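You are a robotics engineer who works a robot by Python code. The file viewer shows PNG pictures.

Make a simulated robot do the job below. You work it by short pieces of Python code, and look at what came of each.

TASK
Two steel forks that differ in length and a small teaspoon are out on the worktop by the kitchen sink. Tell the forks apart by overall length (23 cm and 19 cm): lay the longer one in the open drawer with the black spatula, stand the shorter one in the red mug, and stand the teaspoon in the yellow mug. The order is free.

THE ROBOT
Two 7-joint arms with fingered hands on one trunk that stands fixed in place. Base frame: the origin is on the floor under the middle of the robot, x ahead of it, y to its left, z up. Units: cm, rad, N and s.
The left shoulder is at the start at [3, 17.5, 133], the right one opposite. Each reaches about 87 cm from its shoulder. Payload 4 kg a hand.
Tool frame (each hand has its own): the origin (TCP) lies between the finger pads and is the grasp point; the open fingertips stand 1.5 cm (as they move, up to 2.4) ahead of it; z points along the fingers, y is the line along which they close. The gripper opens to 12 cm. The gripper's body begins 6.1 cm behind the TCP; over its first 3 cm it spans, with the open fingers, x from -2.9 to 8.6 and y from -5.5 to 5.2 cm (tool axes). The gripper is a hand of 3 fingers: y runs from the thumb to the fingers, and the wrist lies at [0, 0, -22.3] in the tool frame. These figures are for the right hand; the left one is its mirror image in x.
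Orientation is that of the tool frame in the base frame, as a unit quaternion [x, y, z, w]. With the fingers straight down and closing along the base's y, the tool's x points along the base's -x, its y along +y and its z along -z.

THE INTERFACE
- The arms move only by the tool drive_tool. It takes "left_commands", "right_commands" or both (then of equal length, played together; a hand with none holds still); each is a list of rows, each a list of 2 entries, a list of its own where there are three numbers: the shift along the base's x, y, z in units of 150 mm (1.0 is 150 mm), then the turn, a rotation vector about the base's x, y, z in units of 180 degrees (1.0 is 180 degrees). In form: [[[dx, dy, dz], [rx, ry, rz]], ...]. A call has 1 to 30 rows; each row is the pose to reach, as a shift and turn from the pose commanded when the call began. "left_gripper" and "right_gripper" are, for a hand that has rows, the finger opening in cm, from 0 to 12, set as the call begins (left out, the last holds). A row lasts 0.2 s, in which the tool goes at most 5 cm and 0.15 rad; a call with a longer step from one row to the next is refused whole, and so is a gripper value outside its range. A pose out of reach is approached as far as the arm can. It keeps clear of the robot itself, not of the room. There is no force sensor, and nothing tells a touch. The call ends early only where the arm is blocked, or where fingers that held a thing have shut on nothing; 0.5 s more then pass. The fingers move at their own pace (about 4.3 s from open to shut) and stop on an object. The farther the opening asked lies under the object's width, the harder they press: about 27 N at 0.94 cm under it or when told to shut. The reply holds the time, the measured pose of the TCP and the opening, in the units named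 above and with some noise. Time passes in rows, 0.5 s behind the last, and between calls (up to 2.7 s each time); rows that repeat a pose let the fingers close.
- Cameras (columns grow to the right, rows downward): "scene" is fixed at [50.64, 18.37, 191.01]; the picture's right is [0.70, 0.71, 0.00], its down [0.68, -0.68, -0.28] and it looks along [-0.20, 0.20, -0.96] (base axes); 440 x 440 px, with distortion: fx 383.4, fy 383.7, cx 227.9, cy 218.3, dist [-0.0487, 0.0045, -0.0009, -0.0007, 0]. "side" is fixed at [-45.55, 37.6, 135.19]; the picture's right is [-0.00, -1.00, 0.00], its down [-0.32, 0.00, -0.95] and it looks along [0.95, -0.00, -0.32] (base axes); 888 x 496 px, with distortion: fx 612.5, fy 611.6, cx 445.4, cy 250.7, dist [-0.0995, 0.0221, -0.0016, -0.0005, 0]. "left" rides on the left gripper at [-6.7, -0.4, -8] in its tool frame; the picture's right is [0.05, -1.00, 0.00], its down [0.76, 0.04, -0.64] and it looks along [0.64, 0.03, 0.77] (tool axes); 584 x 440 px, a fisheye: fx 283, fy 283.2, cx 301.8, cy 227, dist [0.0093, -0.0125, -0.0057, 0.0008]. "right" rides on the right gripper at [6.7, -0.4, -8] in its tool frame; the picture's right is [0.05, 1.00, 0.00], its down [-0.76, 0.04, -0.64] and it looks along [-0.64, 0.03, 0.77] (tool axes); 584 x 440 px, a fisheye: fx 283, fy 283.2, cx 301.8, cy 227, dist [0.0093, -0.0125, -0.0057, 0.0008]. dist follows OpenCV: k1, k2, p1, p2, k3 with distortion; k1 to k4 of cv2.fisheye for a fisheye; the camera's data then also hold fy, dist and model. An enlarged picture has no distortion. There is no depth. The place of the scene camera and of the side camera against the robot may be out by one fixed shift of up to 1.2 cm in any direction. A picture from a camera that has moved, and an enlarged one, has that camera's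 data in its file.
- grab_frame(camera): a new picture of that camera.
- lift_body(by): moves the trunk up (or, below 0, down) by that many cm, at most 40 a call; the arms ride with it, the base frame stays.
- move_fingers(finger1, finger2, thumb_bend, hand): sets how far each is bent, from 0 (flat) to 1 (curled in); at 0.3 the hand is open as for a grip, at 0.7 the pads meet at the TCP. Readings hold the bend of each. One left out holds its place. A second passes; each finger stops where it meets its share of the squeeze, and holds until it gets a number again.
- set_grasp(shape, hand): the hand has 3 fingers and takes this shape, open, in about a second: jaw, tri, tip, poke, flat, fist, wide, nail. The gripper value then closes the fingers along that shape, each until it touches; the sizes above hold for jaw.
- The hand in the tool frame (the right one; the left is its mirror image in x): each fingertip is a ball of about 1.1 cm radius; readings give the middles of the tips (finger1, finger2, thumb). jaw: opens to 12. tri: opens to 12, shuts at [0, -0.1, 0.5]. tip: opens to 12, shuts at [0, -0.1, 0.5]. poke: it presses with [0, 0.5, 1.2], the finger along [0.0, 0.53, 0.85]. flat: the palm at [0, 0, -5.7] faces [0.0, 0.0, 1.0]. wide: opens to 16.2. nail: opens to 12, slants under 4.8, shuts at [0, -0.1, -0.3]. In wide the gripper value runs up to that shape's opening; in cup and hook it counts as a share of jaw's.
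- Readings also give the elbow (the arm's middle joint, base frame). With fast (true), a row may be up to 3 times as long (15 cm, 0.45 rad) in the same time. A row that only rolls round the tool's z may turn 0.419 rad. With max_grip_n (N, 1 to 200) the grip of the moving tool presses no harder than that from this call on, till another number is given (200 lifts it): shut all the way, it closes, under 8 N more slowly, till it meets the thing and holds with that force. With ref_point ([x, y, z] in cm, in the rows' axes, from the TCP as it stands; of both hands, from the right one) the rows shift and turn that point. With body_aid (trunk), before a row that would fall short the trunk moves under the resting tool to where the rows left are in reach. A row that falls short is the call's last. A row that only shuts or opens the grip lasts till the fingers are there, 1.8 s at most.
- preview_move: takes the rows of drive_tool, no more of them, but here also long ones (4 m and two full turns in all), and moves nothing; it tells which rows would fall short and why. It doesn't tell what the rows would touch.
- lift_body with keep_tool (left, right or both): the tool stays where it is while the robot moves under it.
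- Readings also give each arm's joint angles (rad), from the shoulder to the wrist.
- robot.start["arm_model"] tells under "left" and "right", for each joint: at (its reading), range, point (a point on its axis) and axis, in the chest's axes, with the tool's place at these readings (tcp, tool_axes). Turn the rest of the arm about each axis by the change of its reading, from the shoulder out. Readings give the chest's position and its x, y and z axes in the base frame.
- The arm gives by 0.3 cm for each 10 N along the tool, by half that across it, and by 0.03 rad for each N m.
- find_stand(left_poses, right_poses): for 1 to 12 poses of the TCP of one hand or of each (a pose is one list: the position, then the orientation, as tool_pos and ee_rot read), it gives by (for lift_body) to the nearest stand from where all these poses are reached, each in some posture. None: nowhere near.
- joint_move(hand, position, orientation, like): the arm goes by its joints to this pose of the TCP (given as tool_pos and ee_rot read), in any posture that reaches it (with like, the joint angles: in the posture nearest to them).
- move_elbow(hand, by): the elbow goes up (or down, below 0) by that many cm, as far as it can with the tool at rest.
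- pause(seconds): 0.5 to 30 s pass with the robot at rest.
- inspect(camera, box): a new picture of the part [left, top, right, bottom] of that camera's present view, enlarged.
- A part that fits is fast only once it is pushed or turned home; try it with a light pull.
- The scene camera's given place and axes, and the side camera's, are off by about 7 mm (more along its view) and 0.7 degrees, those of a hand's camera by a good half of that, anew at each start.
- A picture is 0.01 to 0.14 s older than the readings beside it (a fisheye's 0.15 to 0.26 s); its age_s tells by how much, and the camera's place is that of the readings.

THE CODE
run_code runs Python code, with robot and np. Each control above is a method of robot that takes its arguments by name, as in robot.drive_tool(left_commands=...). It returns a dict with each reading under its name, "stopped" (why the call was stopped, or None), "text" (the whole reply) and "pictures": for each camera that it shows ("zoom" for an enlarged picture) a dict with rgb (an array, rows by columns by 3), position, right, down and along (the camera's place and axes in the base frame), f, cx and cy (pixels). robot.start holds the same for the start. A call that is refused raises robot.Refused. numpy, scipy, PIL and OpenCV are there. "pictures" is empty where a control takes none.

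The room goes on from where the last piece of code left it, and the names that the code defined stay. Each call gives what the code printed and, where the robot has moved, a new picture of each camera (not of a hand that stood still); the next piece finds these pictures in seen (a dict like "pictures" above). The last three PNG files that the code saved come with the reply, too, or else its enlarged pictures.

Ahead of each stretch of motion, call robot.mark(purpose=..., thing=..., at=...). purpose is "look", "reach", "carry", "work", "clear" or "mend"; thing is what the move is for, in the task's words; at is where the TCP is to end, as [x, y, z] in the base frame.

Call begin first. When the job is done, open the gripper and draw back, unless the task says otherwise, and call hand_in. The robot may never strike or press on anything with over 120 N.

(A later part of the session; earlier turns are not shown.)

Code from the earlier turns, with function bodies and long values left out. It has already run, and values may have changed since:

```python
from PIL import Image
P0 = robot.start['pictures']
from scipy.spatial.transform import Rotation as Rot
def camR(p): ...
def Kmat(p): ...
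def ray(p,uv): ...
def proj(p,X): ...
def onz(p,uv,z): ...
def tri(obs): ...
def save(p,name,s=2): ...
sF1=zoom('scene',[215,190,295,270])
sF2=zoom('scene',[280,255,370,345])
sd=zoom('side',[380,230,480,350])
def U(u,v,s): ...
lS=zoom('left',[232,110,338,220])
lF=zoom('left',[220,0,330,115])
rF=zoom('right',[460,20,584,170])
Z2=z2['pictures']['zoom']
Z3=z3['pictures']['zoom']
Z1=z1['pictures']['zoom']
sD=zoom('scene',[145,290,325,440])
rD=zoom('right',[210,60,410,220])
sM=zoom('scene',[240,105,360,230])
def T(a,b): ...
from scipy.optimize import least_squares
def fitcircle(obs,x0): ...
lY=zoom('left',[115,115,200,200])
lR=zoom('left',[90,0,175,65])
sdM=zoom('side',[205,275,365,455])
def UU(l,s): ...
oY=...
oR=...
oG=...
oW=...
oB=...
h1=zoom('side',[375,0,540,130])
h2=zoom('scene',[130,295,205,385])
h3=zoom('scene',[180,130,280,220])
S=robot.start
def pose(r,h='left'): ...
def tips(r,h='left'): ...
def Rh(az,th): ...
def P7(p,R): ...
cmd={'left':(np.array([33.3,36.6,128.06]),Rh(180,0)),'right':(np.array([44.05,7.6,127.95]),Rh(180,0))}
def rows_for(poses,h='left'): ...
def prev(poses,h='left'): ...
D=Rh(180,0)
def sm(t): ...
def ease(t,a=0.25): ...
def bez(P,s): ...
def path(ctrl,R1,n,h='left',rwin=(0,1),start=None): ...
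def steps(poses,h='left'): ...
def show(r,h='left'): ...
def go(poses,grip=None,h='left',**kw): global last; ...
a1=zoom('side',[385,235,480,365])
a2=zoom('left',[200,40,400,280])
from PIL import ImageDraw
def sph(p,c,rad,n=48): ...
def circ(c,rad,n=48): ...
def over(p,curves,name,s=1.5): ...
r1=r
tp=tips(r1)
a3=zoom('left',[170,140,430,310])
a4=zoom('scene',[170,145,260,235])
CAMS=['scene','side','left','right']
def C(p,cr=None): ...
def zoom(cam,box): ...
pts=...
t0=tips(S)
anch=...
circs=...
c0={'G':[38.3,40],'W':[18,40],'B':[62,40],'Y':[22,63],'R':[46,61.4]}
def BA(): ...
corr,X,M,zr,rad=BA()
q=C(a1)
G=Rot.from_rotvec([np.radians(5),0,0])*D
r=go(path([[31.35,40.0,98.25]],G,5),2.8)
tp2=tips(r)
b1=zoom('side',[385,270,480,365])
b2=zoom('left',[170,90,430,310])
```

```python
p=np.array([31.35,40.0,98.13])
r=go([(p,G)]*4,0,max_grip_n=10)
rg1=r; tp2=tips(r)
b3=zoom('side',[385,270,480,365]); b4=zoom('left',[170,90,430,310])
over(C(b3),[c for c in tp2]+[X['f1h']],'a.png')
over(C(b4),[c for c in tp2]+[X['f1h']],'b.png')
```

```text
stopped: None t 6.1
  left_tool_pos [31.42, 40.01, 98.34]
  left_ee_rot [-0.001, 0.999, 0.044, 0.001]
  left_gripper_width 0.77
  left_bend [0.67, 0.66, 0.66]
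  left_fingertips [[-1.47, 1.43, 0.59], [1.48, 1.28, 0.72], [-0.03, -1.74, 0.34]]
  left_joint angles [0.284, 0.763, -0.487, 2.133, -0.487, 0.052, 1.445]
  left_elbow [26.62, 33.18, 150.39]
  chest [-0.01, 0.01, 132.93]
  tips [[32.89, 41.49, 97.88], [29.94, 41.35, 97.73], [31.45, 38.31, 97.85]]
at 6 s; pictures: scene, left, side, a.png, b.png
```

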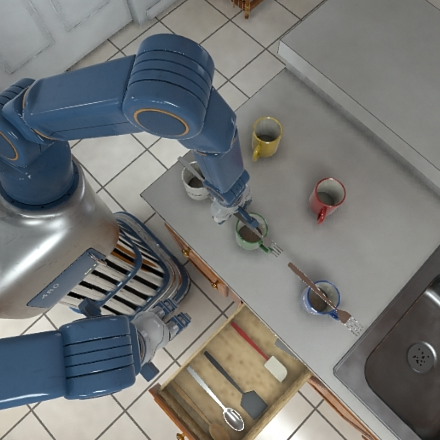

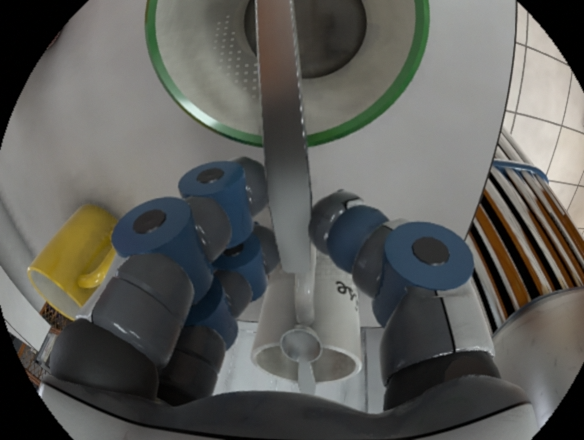

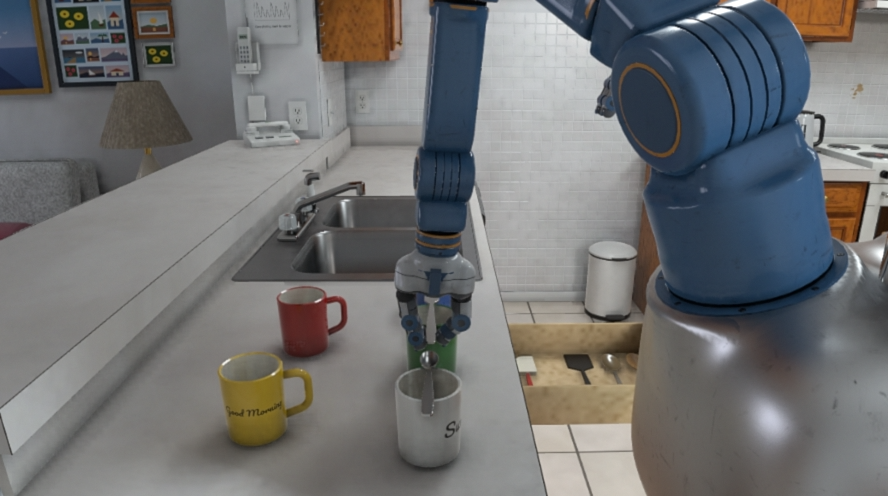

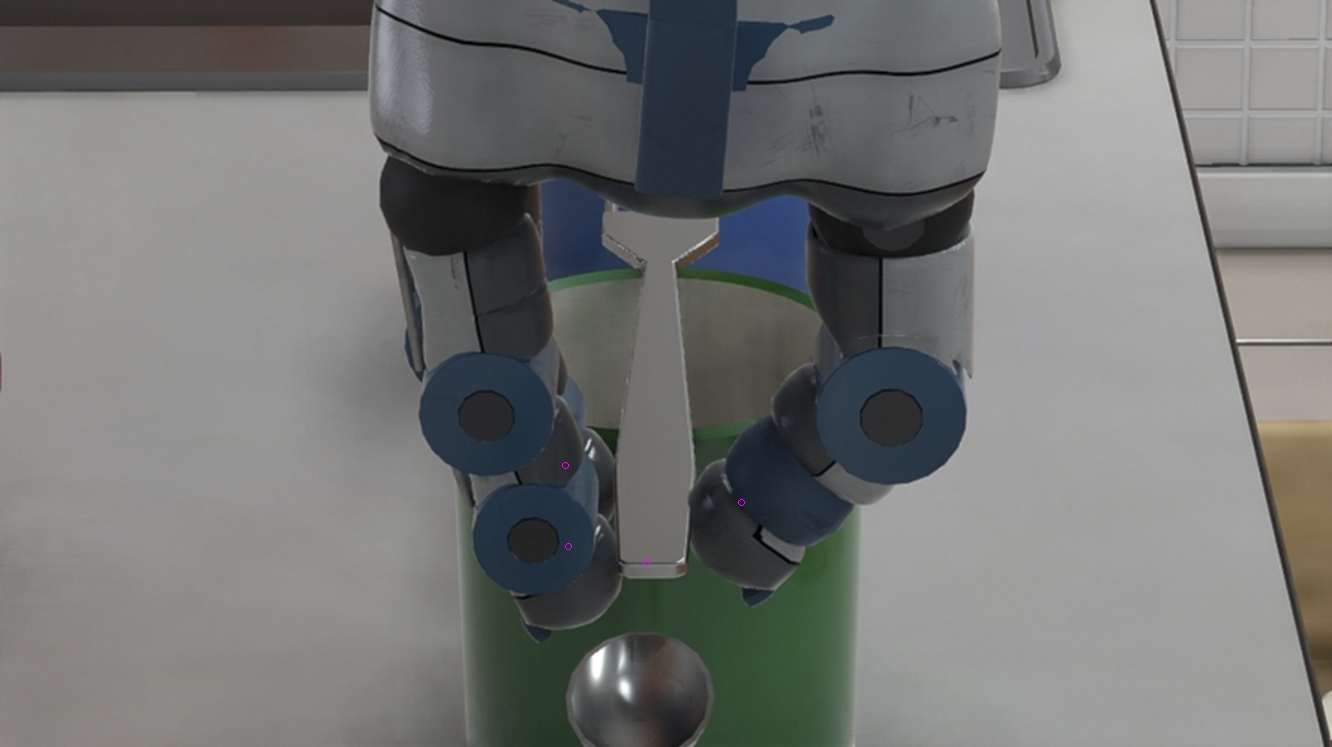

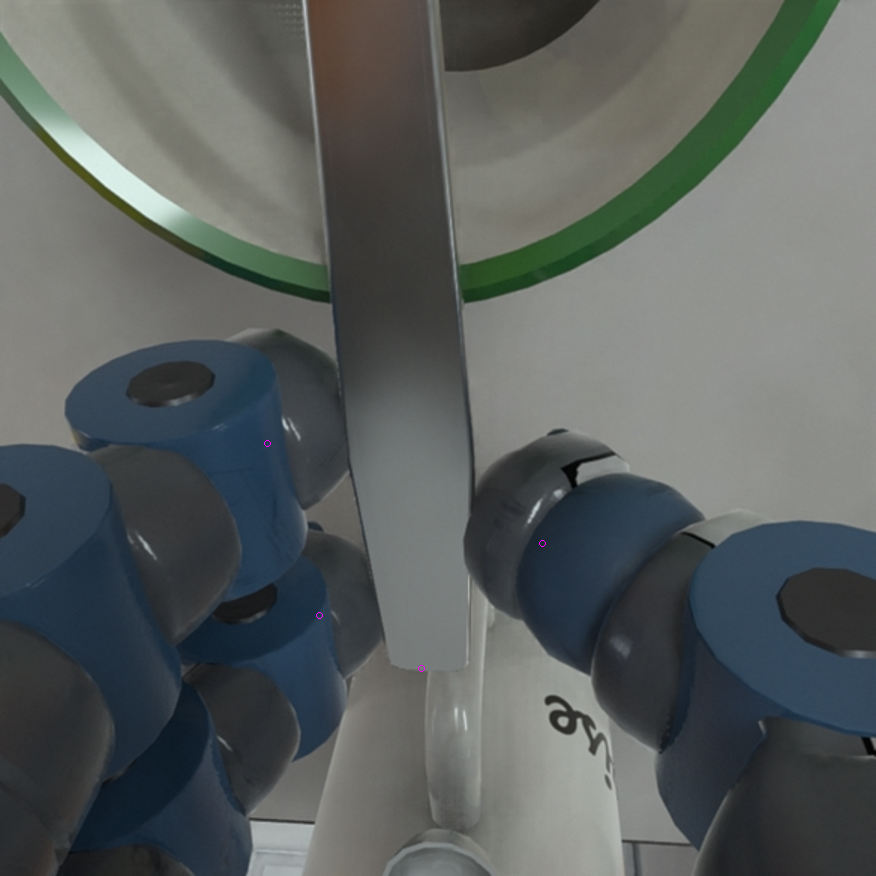

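```python
robot.mark(purpose='carry',thing='shorter fork',at=[48.5,65,103])
r=go(path([[31.35,40.0,101.5]],G,4))
rg1=r; tp2=tips(r)
b5=zoom('side',[385,250,480,345]); b6=zoom('left',[170,90,430,310]); b7=zoom('scene',[205,180,295,270])
over(C(b5),[c for c in tp2],'a.png')
over(C(b6),[c for c in tp2],'b.png'); save(b7,'c.png',2)
```

```text
stopped: stopped in row 4 (left hand): the held thing left the tool; the commanded pose is now the measured one t 7.5
  left_tool_pos [31.43, 39.99, 101.48]
  left_ee_rot [-0.001, 0.999, 0.044, 0.001]
  left_gripper_width 0.01
  left_bend [0.73, 0.73, 0.7]
  left_fingertips [[-1.6, 0.49, 0.55], [1.58, 0.47, 0.46], [-0.06, -0.7, 0.18]]
  left_joint angles [0.253, 0.656, -0.494, 2.171, -0.483, 0.124, 1.426]
  left_elbow [24.76, 33.06, 153.35]
  chest [-0.01, 0.01, 132.93]
  tips [[33.03, 40.53, 100.98], [29.85, 40.5, 101.06], [31.49, 39.31, 101.24]]
at 8 s; pictures: scene, left, side, a.png, b.png, c.png
```

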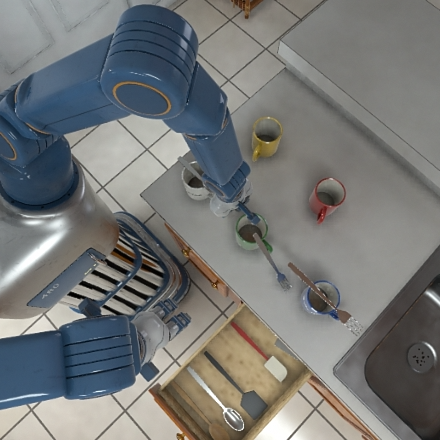

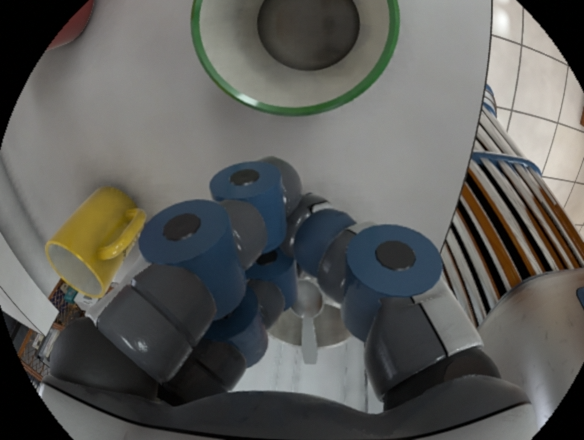

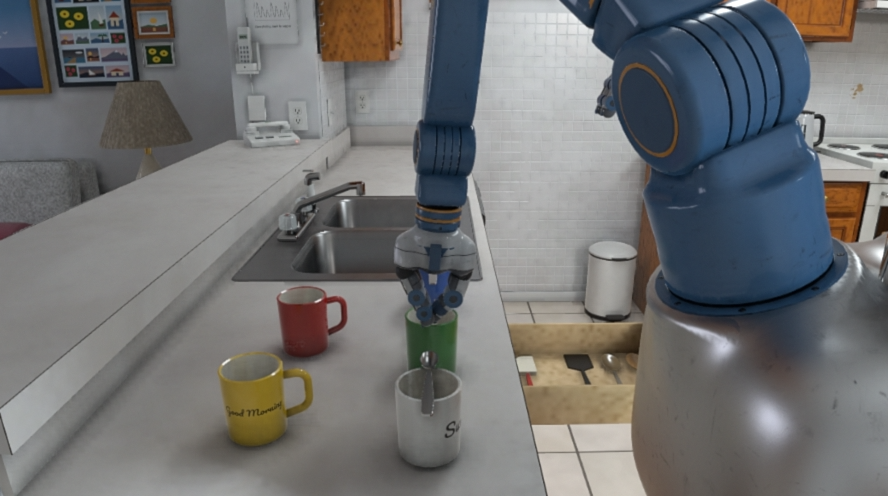

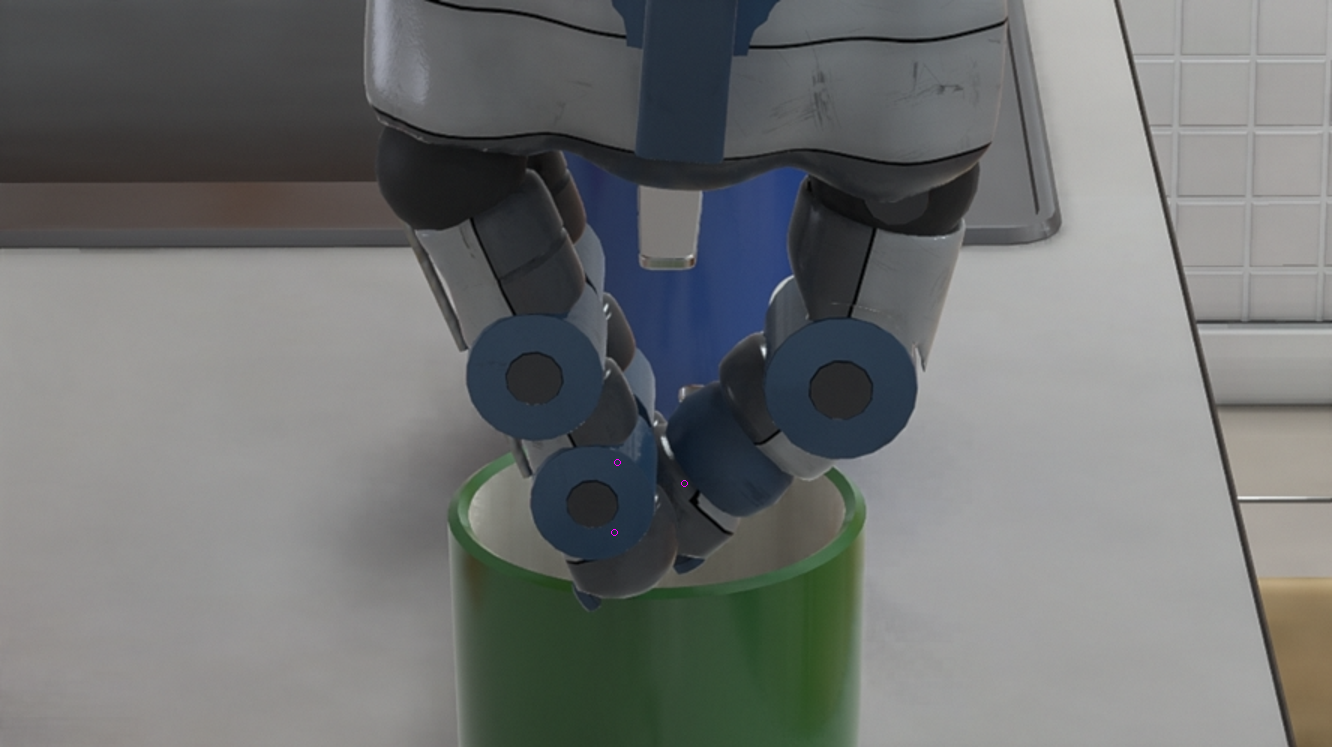

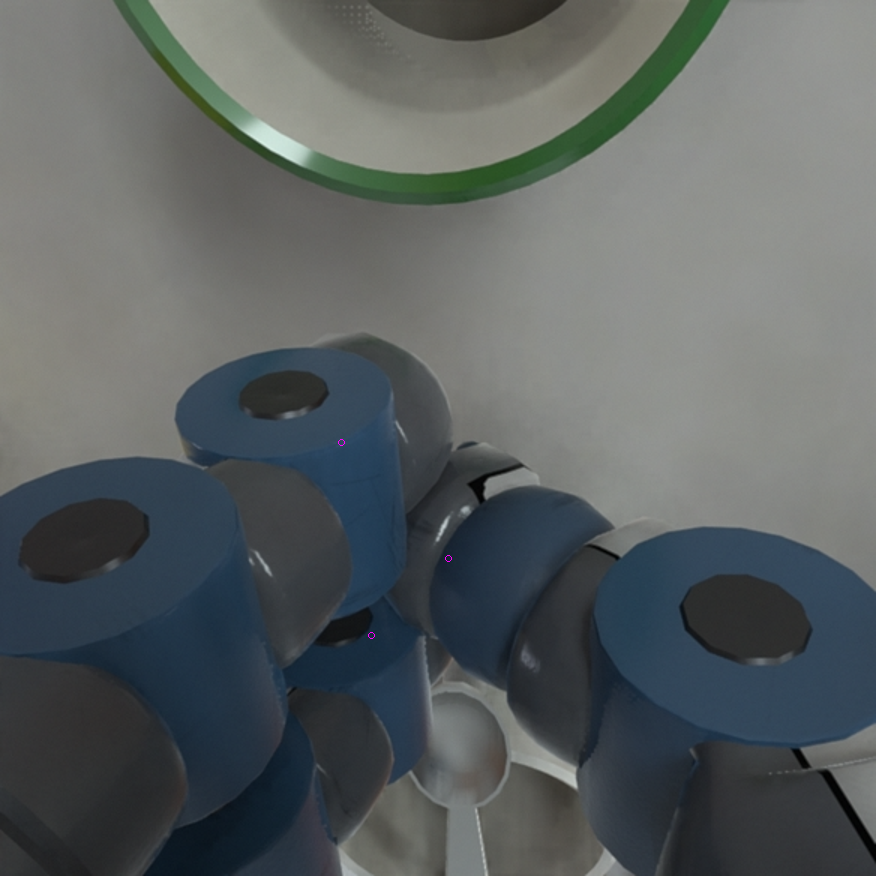

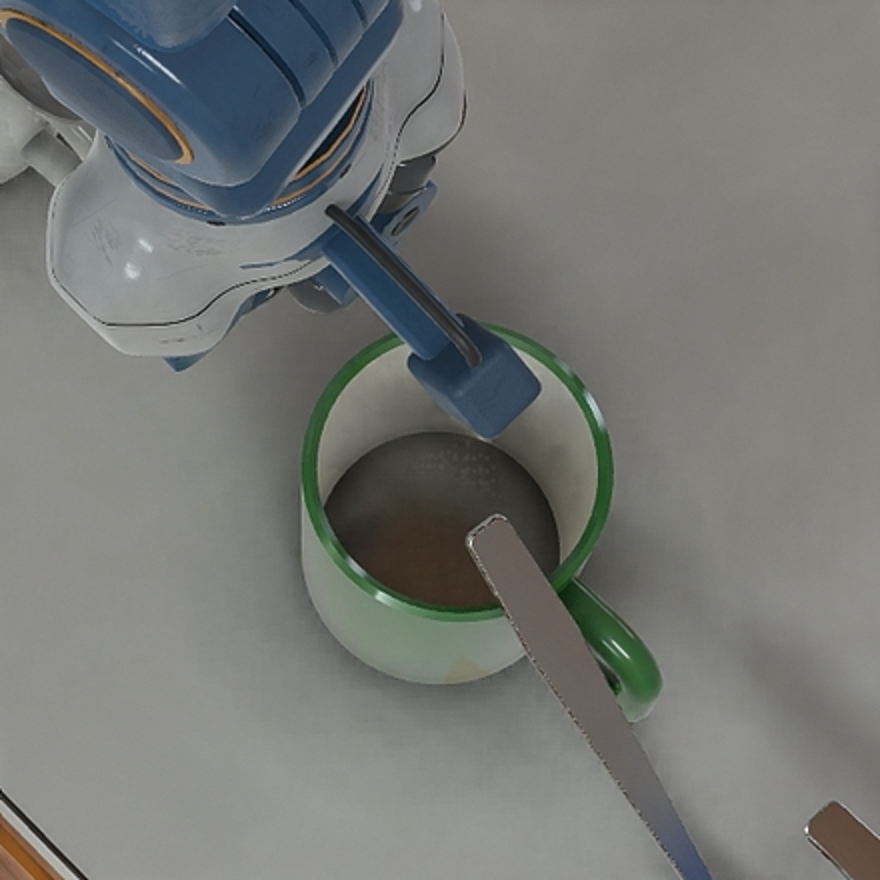

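```python
cmd['left']=pose(r)
c1=zoom('scene',[228,210,318,300]); c2=zoom('right',[455,70,535,175])
save(c1,'a.png',2);save(c2,'b.png',1.5)
```

```text
at 10 s; pictures: a.png, b.png
```

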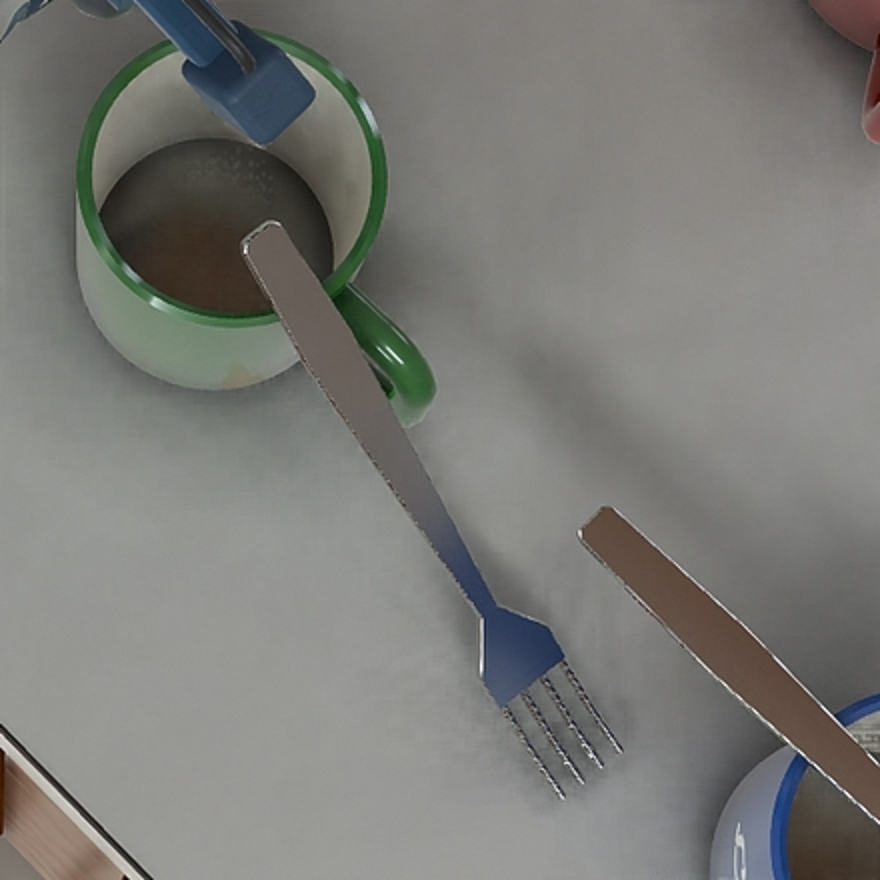

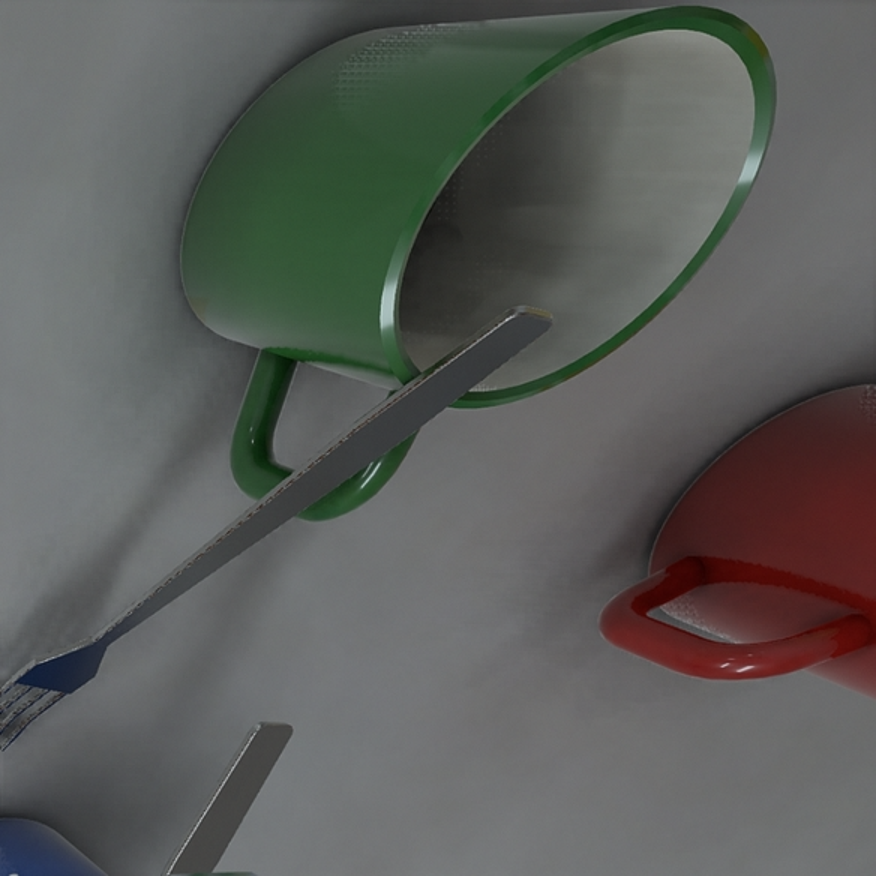

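```python
def T2(a,b): return tri([(C(c1),U(*a,2)),(C(c2),U(*b,1.5))])
e=T2((259,232),(537,316)); nk=T2((488,610),(101,645)); h_a=T2((564,657),(68,695)); h_b=T2((501,706),(17,683))
print('end',e,'neck',nk,h_a,h_b); print('f2h',T2((591,519),(276,724)))
d=nk[0]-e[0]; print(np.linalg.norm(d),d/np.linalg.norm(d),np.degrees(np.arctan2(d[1],d[0])),np.degrees(np.arcsin(d[2]/np.linalg.norm(d))))
print('tip',[onz(C(c1),U(593,776,2),z) for z in (88,88.5)])
print('mug handle',[onz(C(c1),U(*a,2),95.5) for a in [(350,285),(400,328),(436,385),(420,412)]])
print('G',[np.hypot(*(onz(C(c1),U(*a,2),zr)[:2]-M['G'])) for a in [(76,180),(387,180),(230,329)]])
print('end at t=8', onz(C(b7),U(485,525,2),e[0][2]))
print('worktop', [onz(C(sdM),U(530,706,1.5),z) for z in (87.5,88,88.5)])
```

```text
end (array([40.238, 38.921, 99.488]), array([0.02, 0.02])) neck (array([50.798, 37.488, 92.015]), array([0.021, 0.021])) (array([53.104, 38.32 , 90.384]), array([0.012, 0.012])) (array([52.763, 36.167, 90.525]), array([0.058, 0.058]))
f2h (array([51.047, 39.889, 97.888]), array([0.053, 0.053]))
13.016538078538414 [ 0.811 -0.11  -0.574] -7.726606321520143 -35.040428361285585
tip [array([55.916, 36.967, 88.   ]), array([55.893, 36.879, 88.5  ])]
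mug handle [array([42.458, 40.464, 95.5  ]), array([44.172, 40.559, 95.5  ]), array([45.873, 40.125, 95.5  ]), array([46.069, 39.312, 95.5  ])]
G [np.float64(4.0479761200638835), np.float64(3.9896267884669507), np.float64(4.055120584421)]
end at t=8 [40.25  38.936 99.488]
worktop [array([19.683, 62.804, 87.5  ]), array([19.002, 62.549, 88.   ]), array([18.321, 62.294, 88.5  ])]
at 10 s; pictures: none, as the robot has not moved
```

```python
F1e=e[0].copy(); F1d=d/np.linalg.norm(d)
ps=path([[33,40,110],[48,40,115],[62.0,40.0,115]],D,16); print(steps(ps)); t=prev(ps); print(t)
if t.startswith('every row'):
    robot.mark(purpose='reach',thing='longer fork',at=[62.0,40.0,98.5])
    r=robot.set_grasp(shape='nail',hand='left'); show(r)
    r=go(ps,2.2,max_grip_n=5)
    n1=zoom('side',[395,130,470,215]); n2=zoom('left',[170,110,430,330]); tp2=tips(r); rn=r
    over(C(n1),[sph(C(n1),c,1.1) for c in tp2]+[c for c in tp2],'a.png')
    over(C(n2),[sph(C(n2),c,1.1) for c in tp2]+[c for c in tp2],'b.png')
```

```text
(np.float64(3.4822514512394522), 0.007339716202938562)
every row is in reach
left fingertips at the last pose, as now bent (base frame): [[63.6, 40.6, 114.5], [60.4, 40.5, 114.5], [62.0, 39.3, 114.8]]
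stopped: None t 12.9
  left_tool_pos [31.43, 39.99, 101.47]
  left_ee_rot [-0.001, 0.999, 0.044, 0.001]
  left_gripper_width 11.9
  left_bend [0.31, 0.32, 0.31]
  left_fingertips [[-1.52, 6.44, 0.83], [1.52, 6.23, 0.83], [0.0, -6.69, 0.47]]
  left_joint angles [0.253, 0.656, -0.494, 2.171, -0.483, 0.124, 1.426]
  left_elbow [24.76, 33.06, 153.35]
  chest [-0.01, 0.01, 132.93]
  tips [[32.94, 46.48, 101.21], [29.9, 46.27, 101.19], [31.44, 33.37, 100.41]]
stopped: None t 16.6
  left_tool_pos [62.06, 39.89, 114.99]
  left_ee_rot [0.0, 1.0, 0.002, 0.0]
  left_gripper_width 2.2
  left_bend [0.73, 0.74, 0.57]
  left_fingertips [[-1.44, 2.29, -0.33], [1.5, 2.05, -0.32], [0.04, -2.35, -0.43]]
  left_joint angles [0.262, 1.098, -0.201, 0.607, -0.157, 1.326, 1.257]
  left_elbow [33.08, 29.99, 141.56]
  chest [-0.02, 0.0, 132.93]
  tips [[63.5, 42.18, 115.33], [60.56, 41.94, 115.32], [62.02, 37.54, 115.41]]
at 17 s; pictures: scene, left, side, a.png, b.png
```

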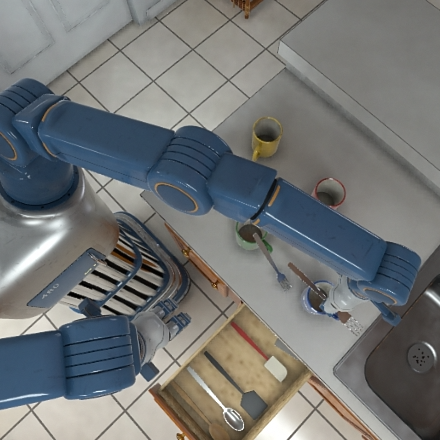

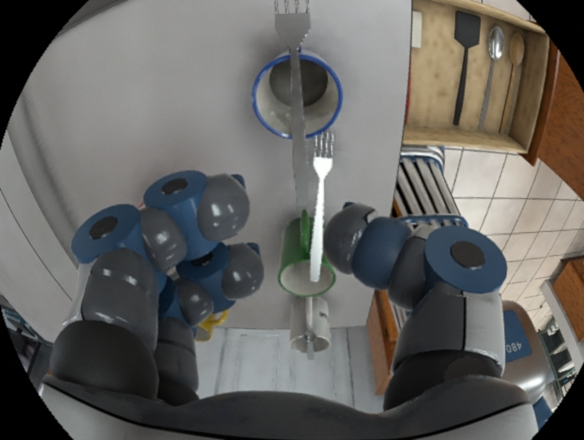

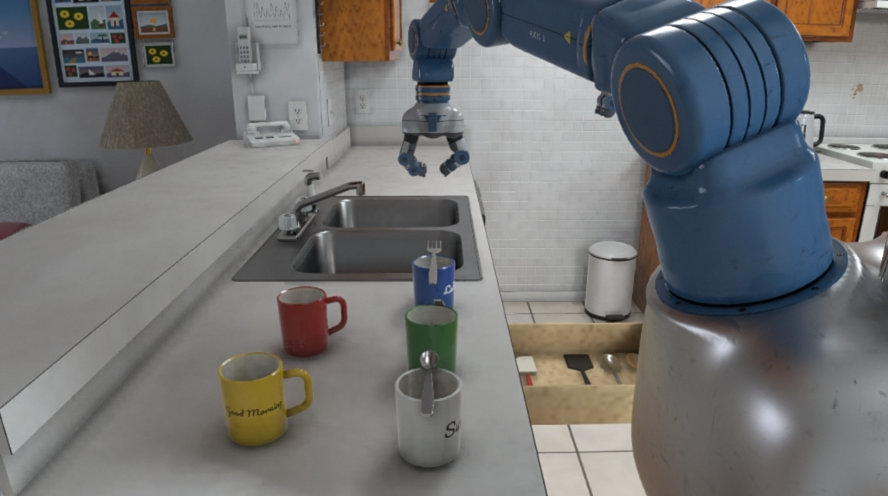

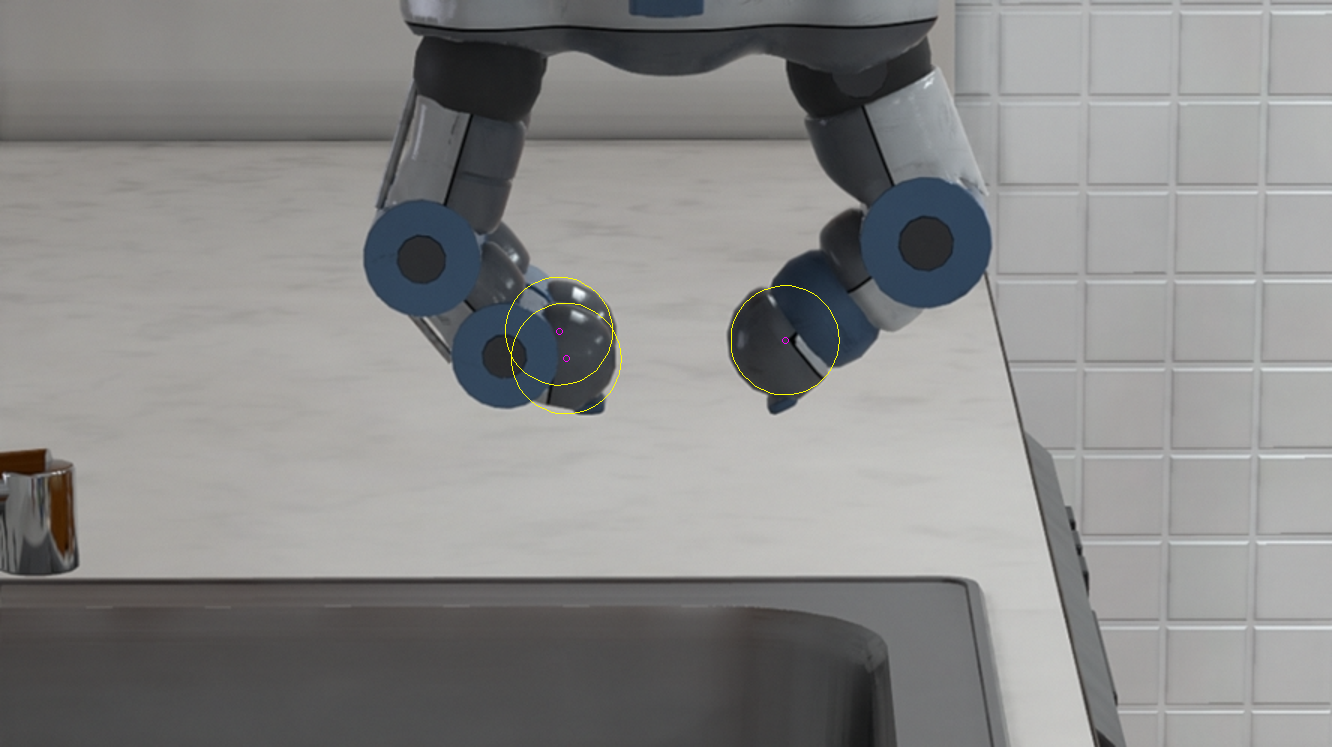

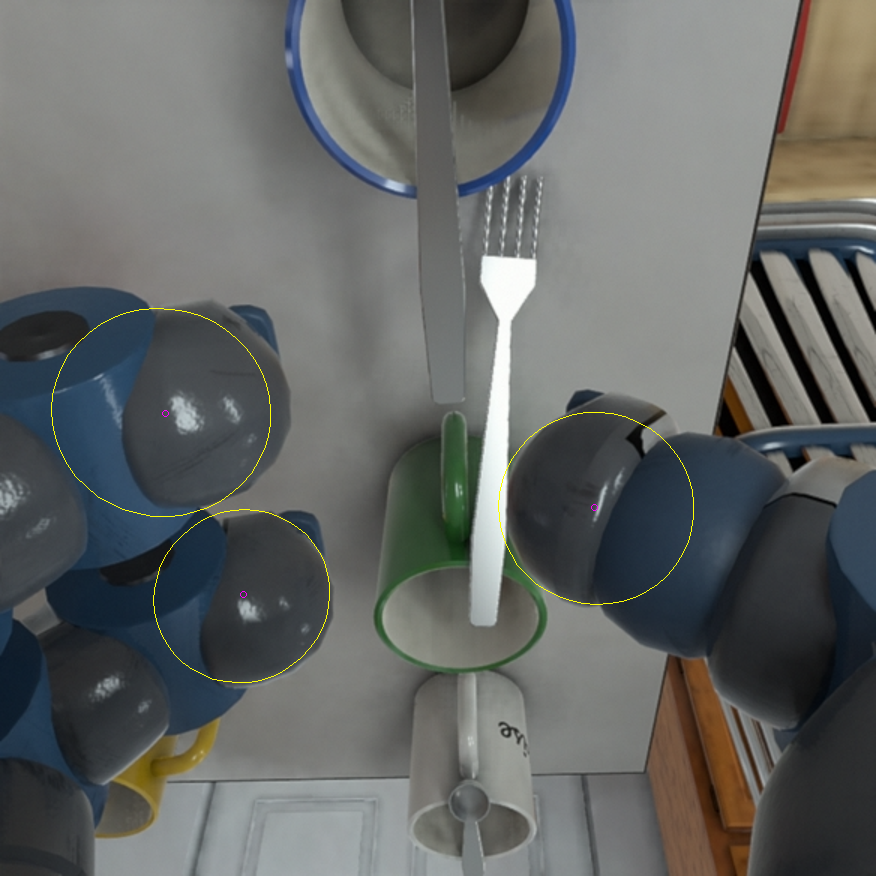

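```python
lD=zoom('left',[400,0,560,175]); sdD=zoom('side',[500,310,650,430]); lB=zoom('left',[240,0,360,220])
save(lD,'a.png',2);save(sdD,'b.png',1.5);save(lB,'c.png',2)
```

```text
at 17 s; pictures: a.png, b.png, c.png
```

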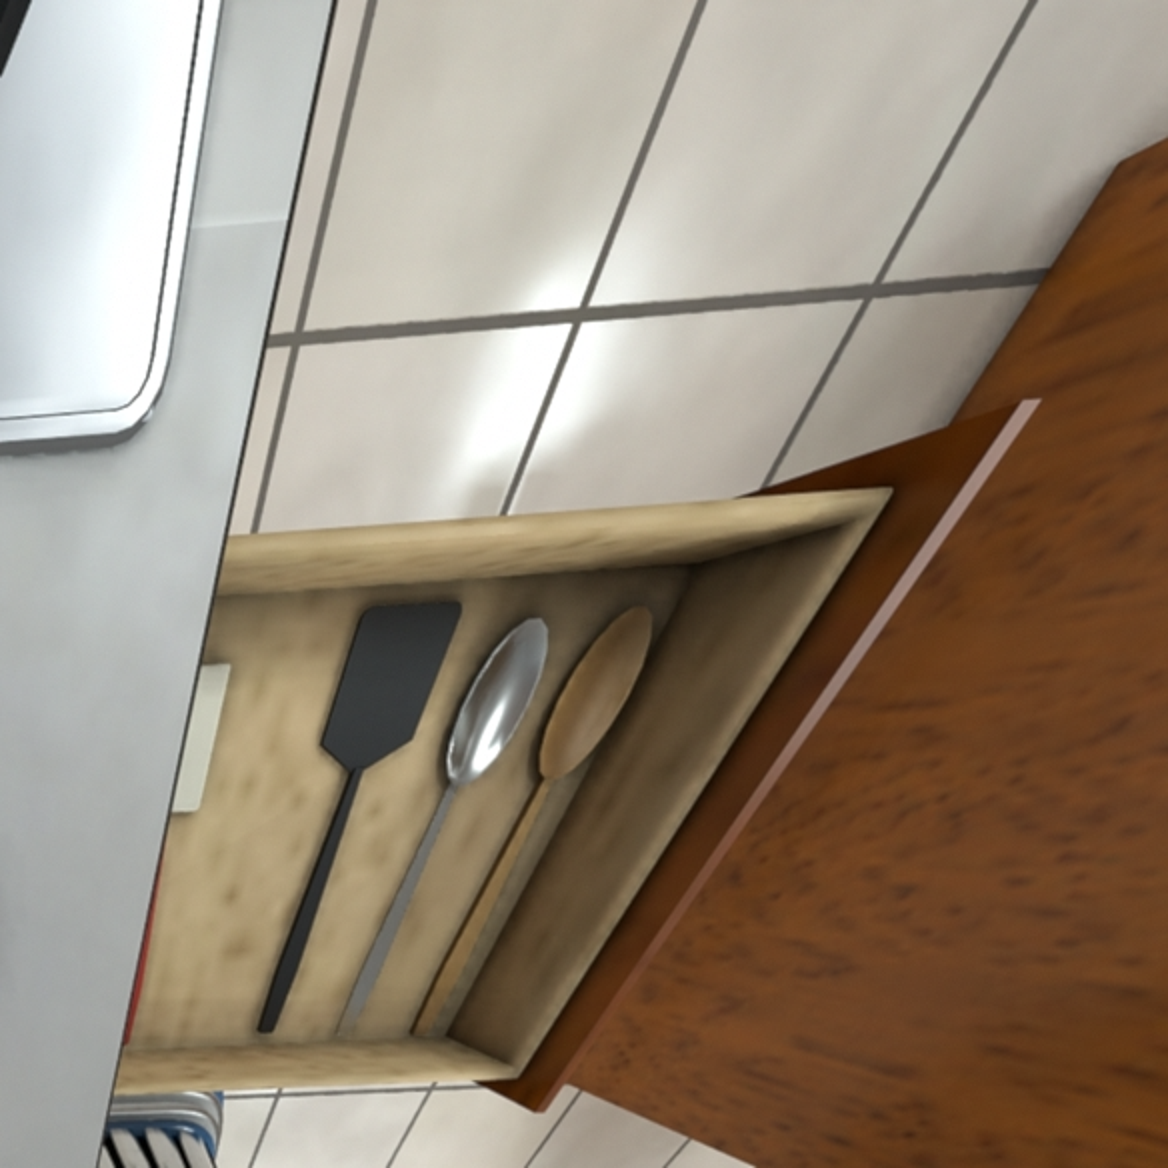

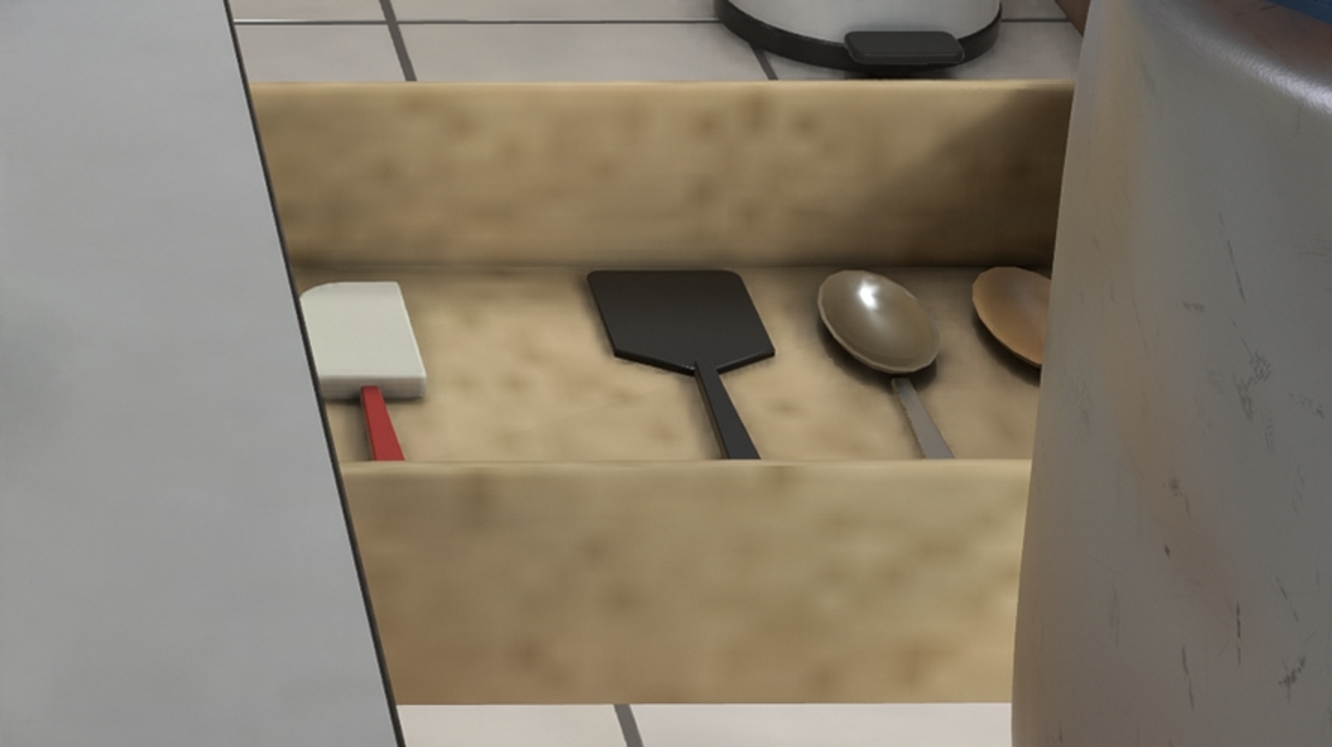

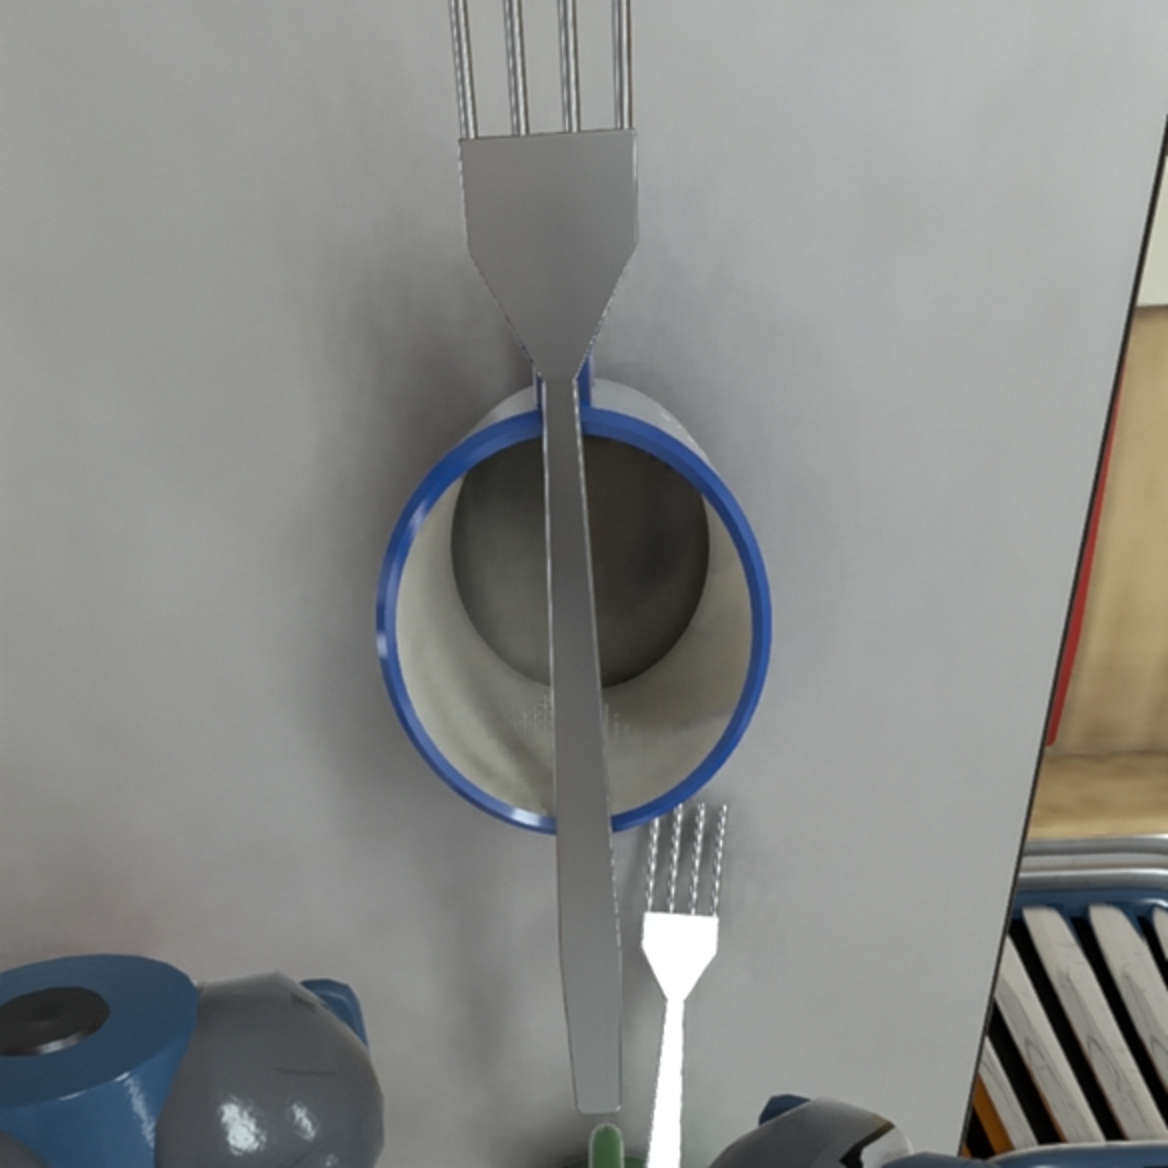

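```python
pts['d0']+=[(lD,U(357,768,2)),(sdD,U(706,363,1.5))]
pts['d1']+=[(lD,U(321,744,2)),(sdD,U(614,350,1.5))]
pts['d2']+=[(lD,U(411,738,2)),(sdD,U(774,350,1.5))]
pts['d3']+=[(lD,U(199,811,2)),(sdD,U(426,376,1.5))]
pts['d5']+=[(lD,U(230,664,2)),(sdD,U(398,282,1.5))]
pts['d6']+=[(lD,U(543,1112,2))]
pts['d7']+=[(lD,U(512,1072,2))]
pts['d9']=[(lD,U(265,1033,2)),(sD,U(294,392,2))]
pts['f2h']+=[(lB,U(600,1113,2))]
pts['f2a']=[(lB,U(459,140,2)),(sF2,U(695,595,2)),(sd,U(648,114,1.5))]
pts['f2b']=[(lB,U(635,128,2)),(sF2,U(620,673,2)),(sd,U(737,114,1.5))]
pts['g1']=[(c1,U(259,232,2)),(c2,U(537,316,1.5)),(n2,U(483,626,1.5))]
pts['g2']=[(c1,U(488,610,2)),(c2,U(101,645,1.5)),(lB,U(675,998,2))]
pts['g3']=[(c1,U(593,776,2)),(lB,U(691,804,2))]
circs['B']=oB+[(lB,UU([(375,620),(440,462),(520,411),(620,412),(720,480),(773,620),(730,760),(630,830),(530,830),(430,760)],2))]
corr,X,M,zr,rad=BA()
for c in CAMS: print(c,corr[c][:3],np.degrees(corr[c][3:]))
for n in X: print(n,X[n])
print(M,zr,rad)
def line_xz(obs):
    A=[];b=[]
    for p,uv in obs:
        o,d=ray(C(p),uv); n=np.array([d[2],-d[0]]);n/=np.linalg.norm(n);A.append(n);b.append(n@o[[0,2]])
    return np.linalg.lstsq(np.array(A),np.array(b),rcond=None)[0]
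print('far floor',line_xz([(sdD,U(500,266,1.5)),(lD,U(290,591,2))]))
print('far top outer',line_xz([(sdD,U(500,81,1.5)),(lD,U(400,522,2))]))
print('near top inner',line_xz([(sdD,U(500,461,1.5)),(sD,U(302,364,2))]),'outer',onz(C(sD),U(290,352,2),81))
print('near bottom',line_xz([(sdD,U(500,705,1.5)),(sD,U(290,352,2))]))
print('near floor',[onz(C(lD),U(200,1047,2),z) for z in (72,73,74)])
print('worktop edge',onz(C(sD),U(650,320,2),88.1))
SG=Rot.from_rotvec([np.radians(85),0,0])*D
psL=path([[60,31,113],[56.5,30,101],[56.5,35.0,98.2]],SG,15); print(steps(psL))
psR=path([[40,-20,128]],D,10,h='right'); psR+= [psR[-1]]*5; print(steps(psR,'right'))
print(robot.preview_move(left_commands=rows_for(psL+[([56.5,40.3,97.8],SG)]),right_commands=rows_for(psR+psR[-1:],'right'))['text'])
```

```text
rms 0.5117304914112418 3.4533822806189662
scene [0.347 0.39  0.518] [ 0.08  -0.211  0.044]
side [-0.609 -0.338 -0.128] [-0.165 -0.215 -0.198]
left [ 0.666 -0.344  0.475] [-0.003  0.066  0.526]
right [-0.101 -0.345  0.265] [-0.36  -0.072 -0.229]
f1h [29.059 39.946 97.9  ]
f1t [48.022 39.867 98.321]
f2h [51.063 39.846 97.881]
f2t [74.046 39.841 98.225]
sph [11.538 39.982 97.938]
spt [25.443 39.929 98.447]
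d0 [67.841  8.919 71.586]
d1 [69.136 11.651 71.365]
d2 [69.121  6.149 71.363]
d3 [66.262 18.72  72.07 ]
d4 [66.346 22.576 71.759]
d5 [72.947 18.79  72.072]
d6 [48.018 -7.67  80.796]
d7 [50.312 -5.755 78.705]
d8 [64.716 25.128 71.128]
d9 [51.511  9.118 71.789]
f2a [70.099 41.224 97.815]
f2b [70.047 38.433 97.831]
g1 [40.206 38.862 99.523]
g2 [50.746 37.549 91.818]
g3 [55.749 36.868 88.914]
{'G': array([38.485, 39.922]), 'W': array([18.435, 39.95 ]), 'B': array([62.467, 39.83 ]), 'Y': array([22.437, 62.599]), 'R': array([46.174, 61.107])} 97.62126395395092 4.013268538128294
far floor [75.791 71.183]
far top outer [76.732 78.193]
near top inner [50.707 78.027] outer [49.773 11.167 81.   ]
near bottom [49.648 70.316]
near floor [array([50.689, 14.162, 72.   ]), array([51.045, 14.653, 73.   ]), array([51.4  , 15.143, 74.   ])]
worktop edge [62.198 26.345 88.1  ]
(np.float64(2.1704489041471144), 0.13186932126179393)
(np.float64(3.7194145297942347), 0.0)
every row is in reach
left fingertips at the last pose, as now bent (base frame): [[58.0, 40.2, 100.1], [55.0, 40.1, 100.0], [56.5, 39.7, 95.6]]
right fingertips at the last pose, as now bent (base frame): [[38.5, -13.0, 127.5], [41.5, -13.0, 127.5], [40.0, -27.2, 127.7]]
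at 17 s; pictures: scene, side
```

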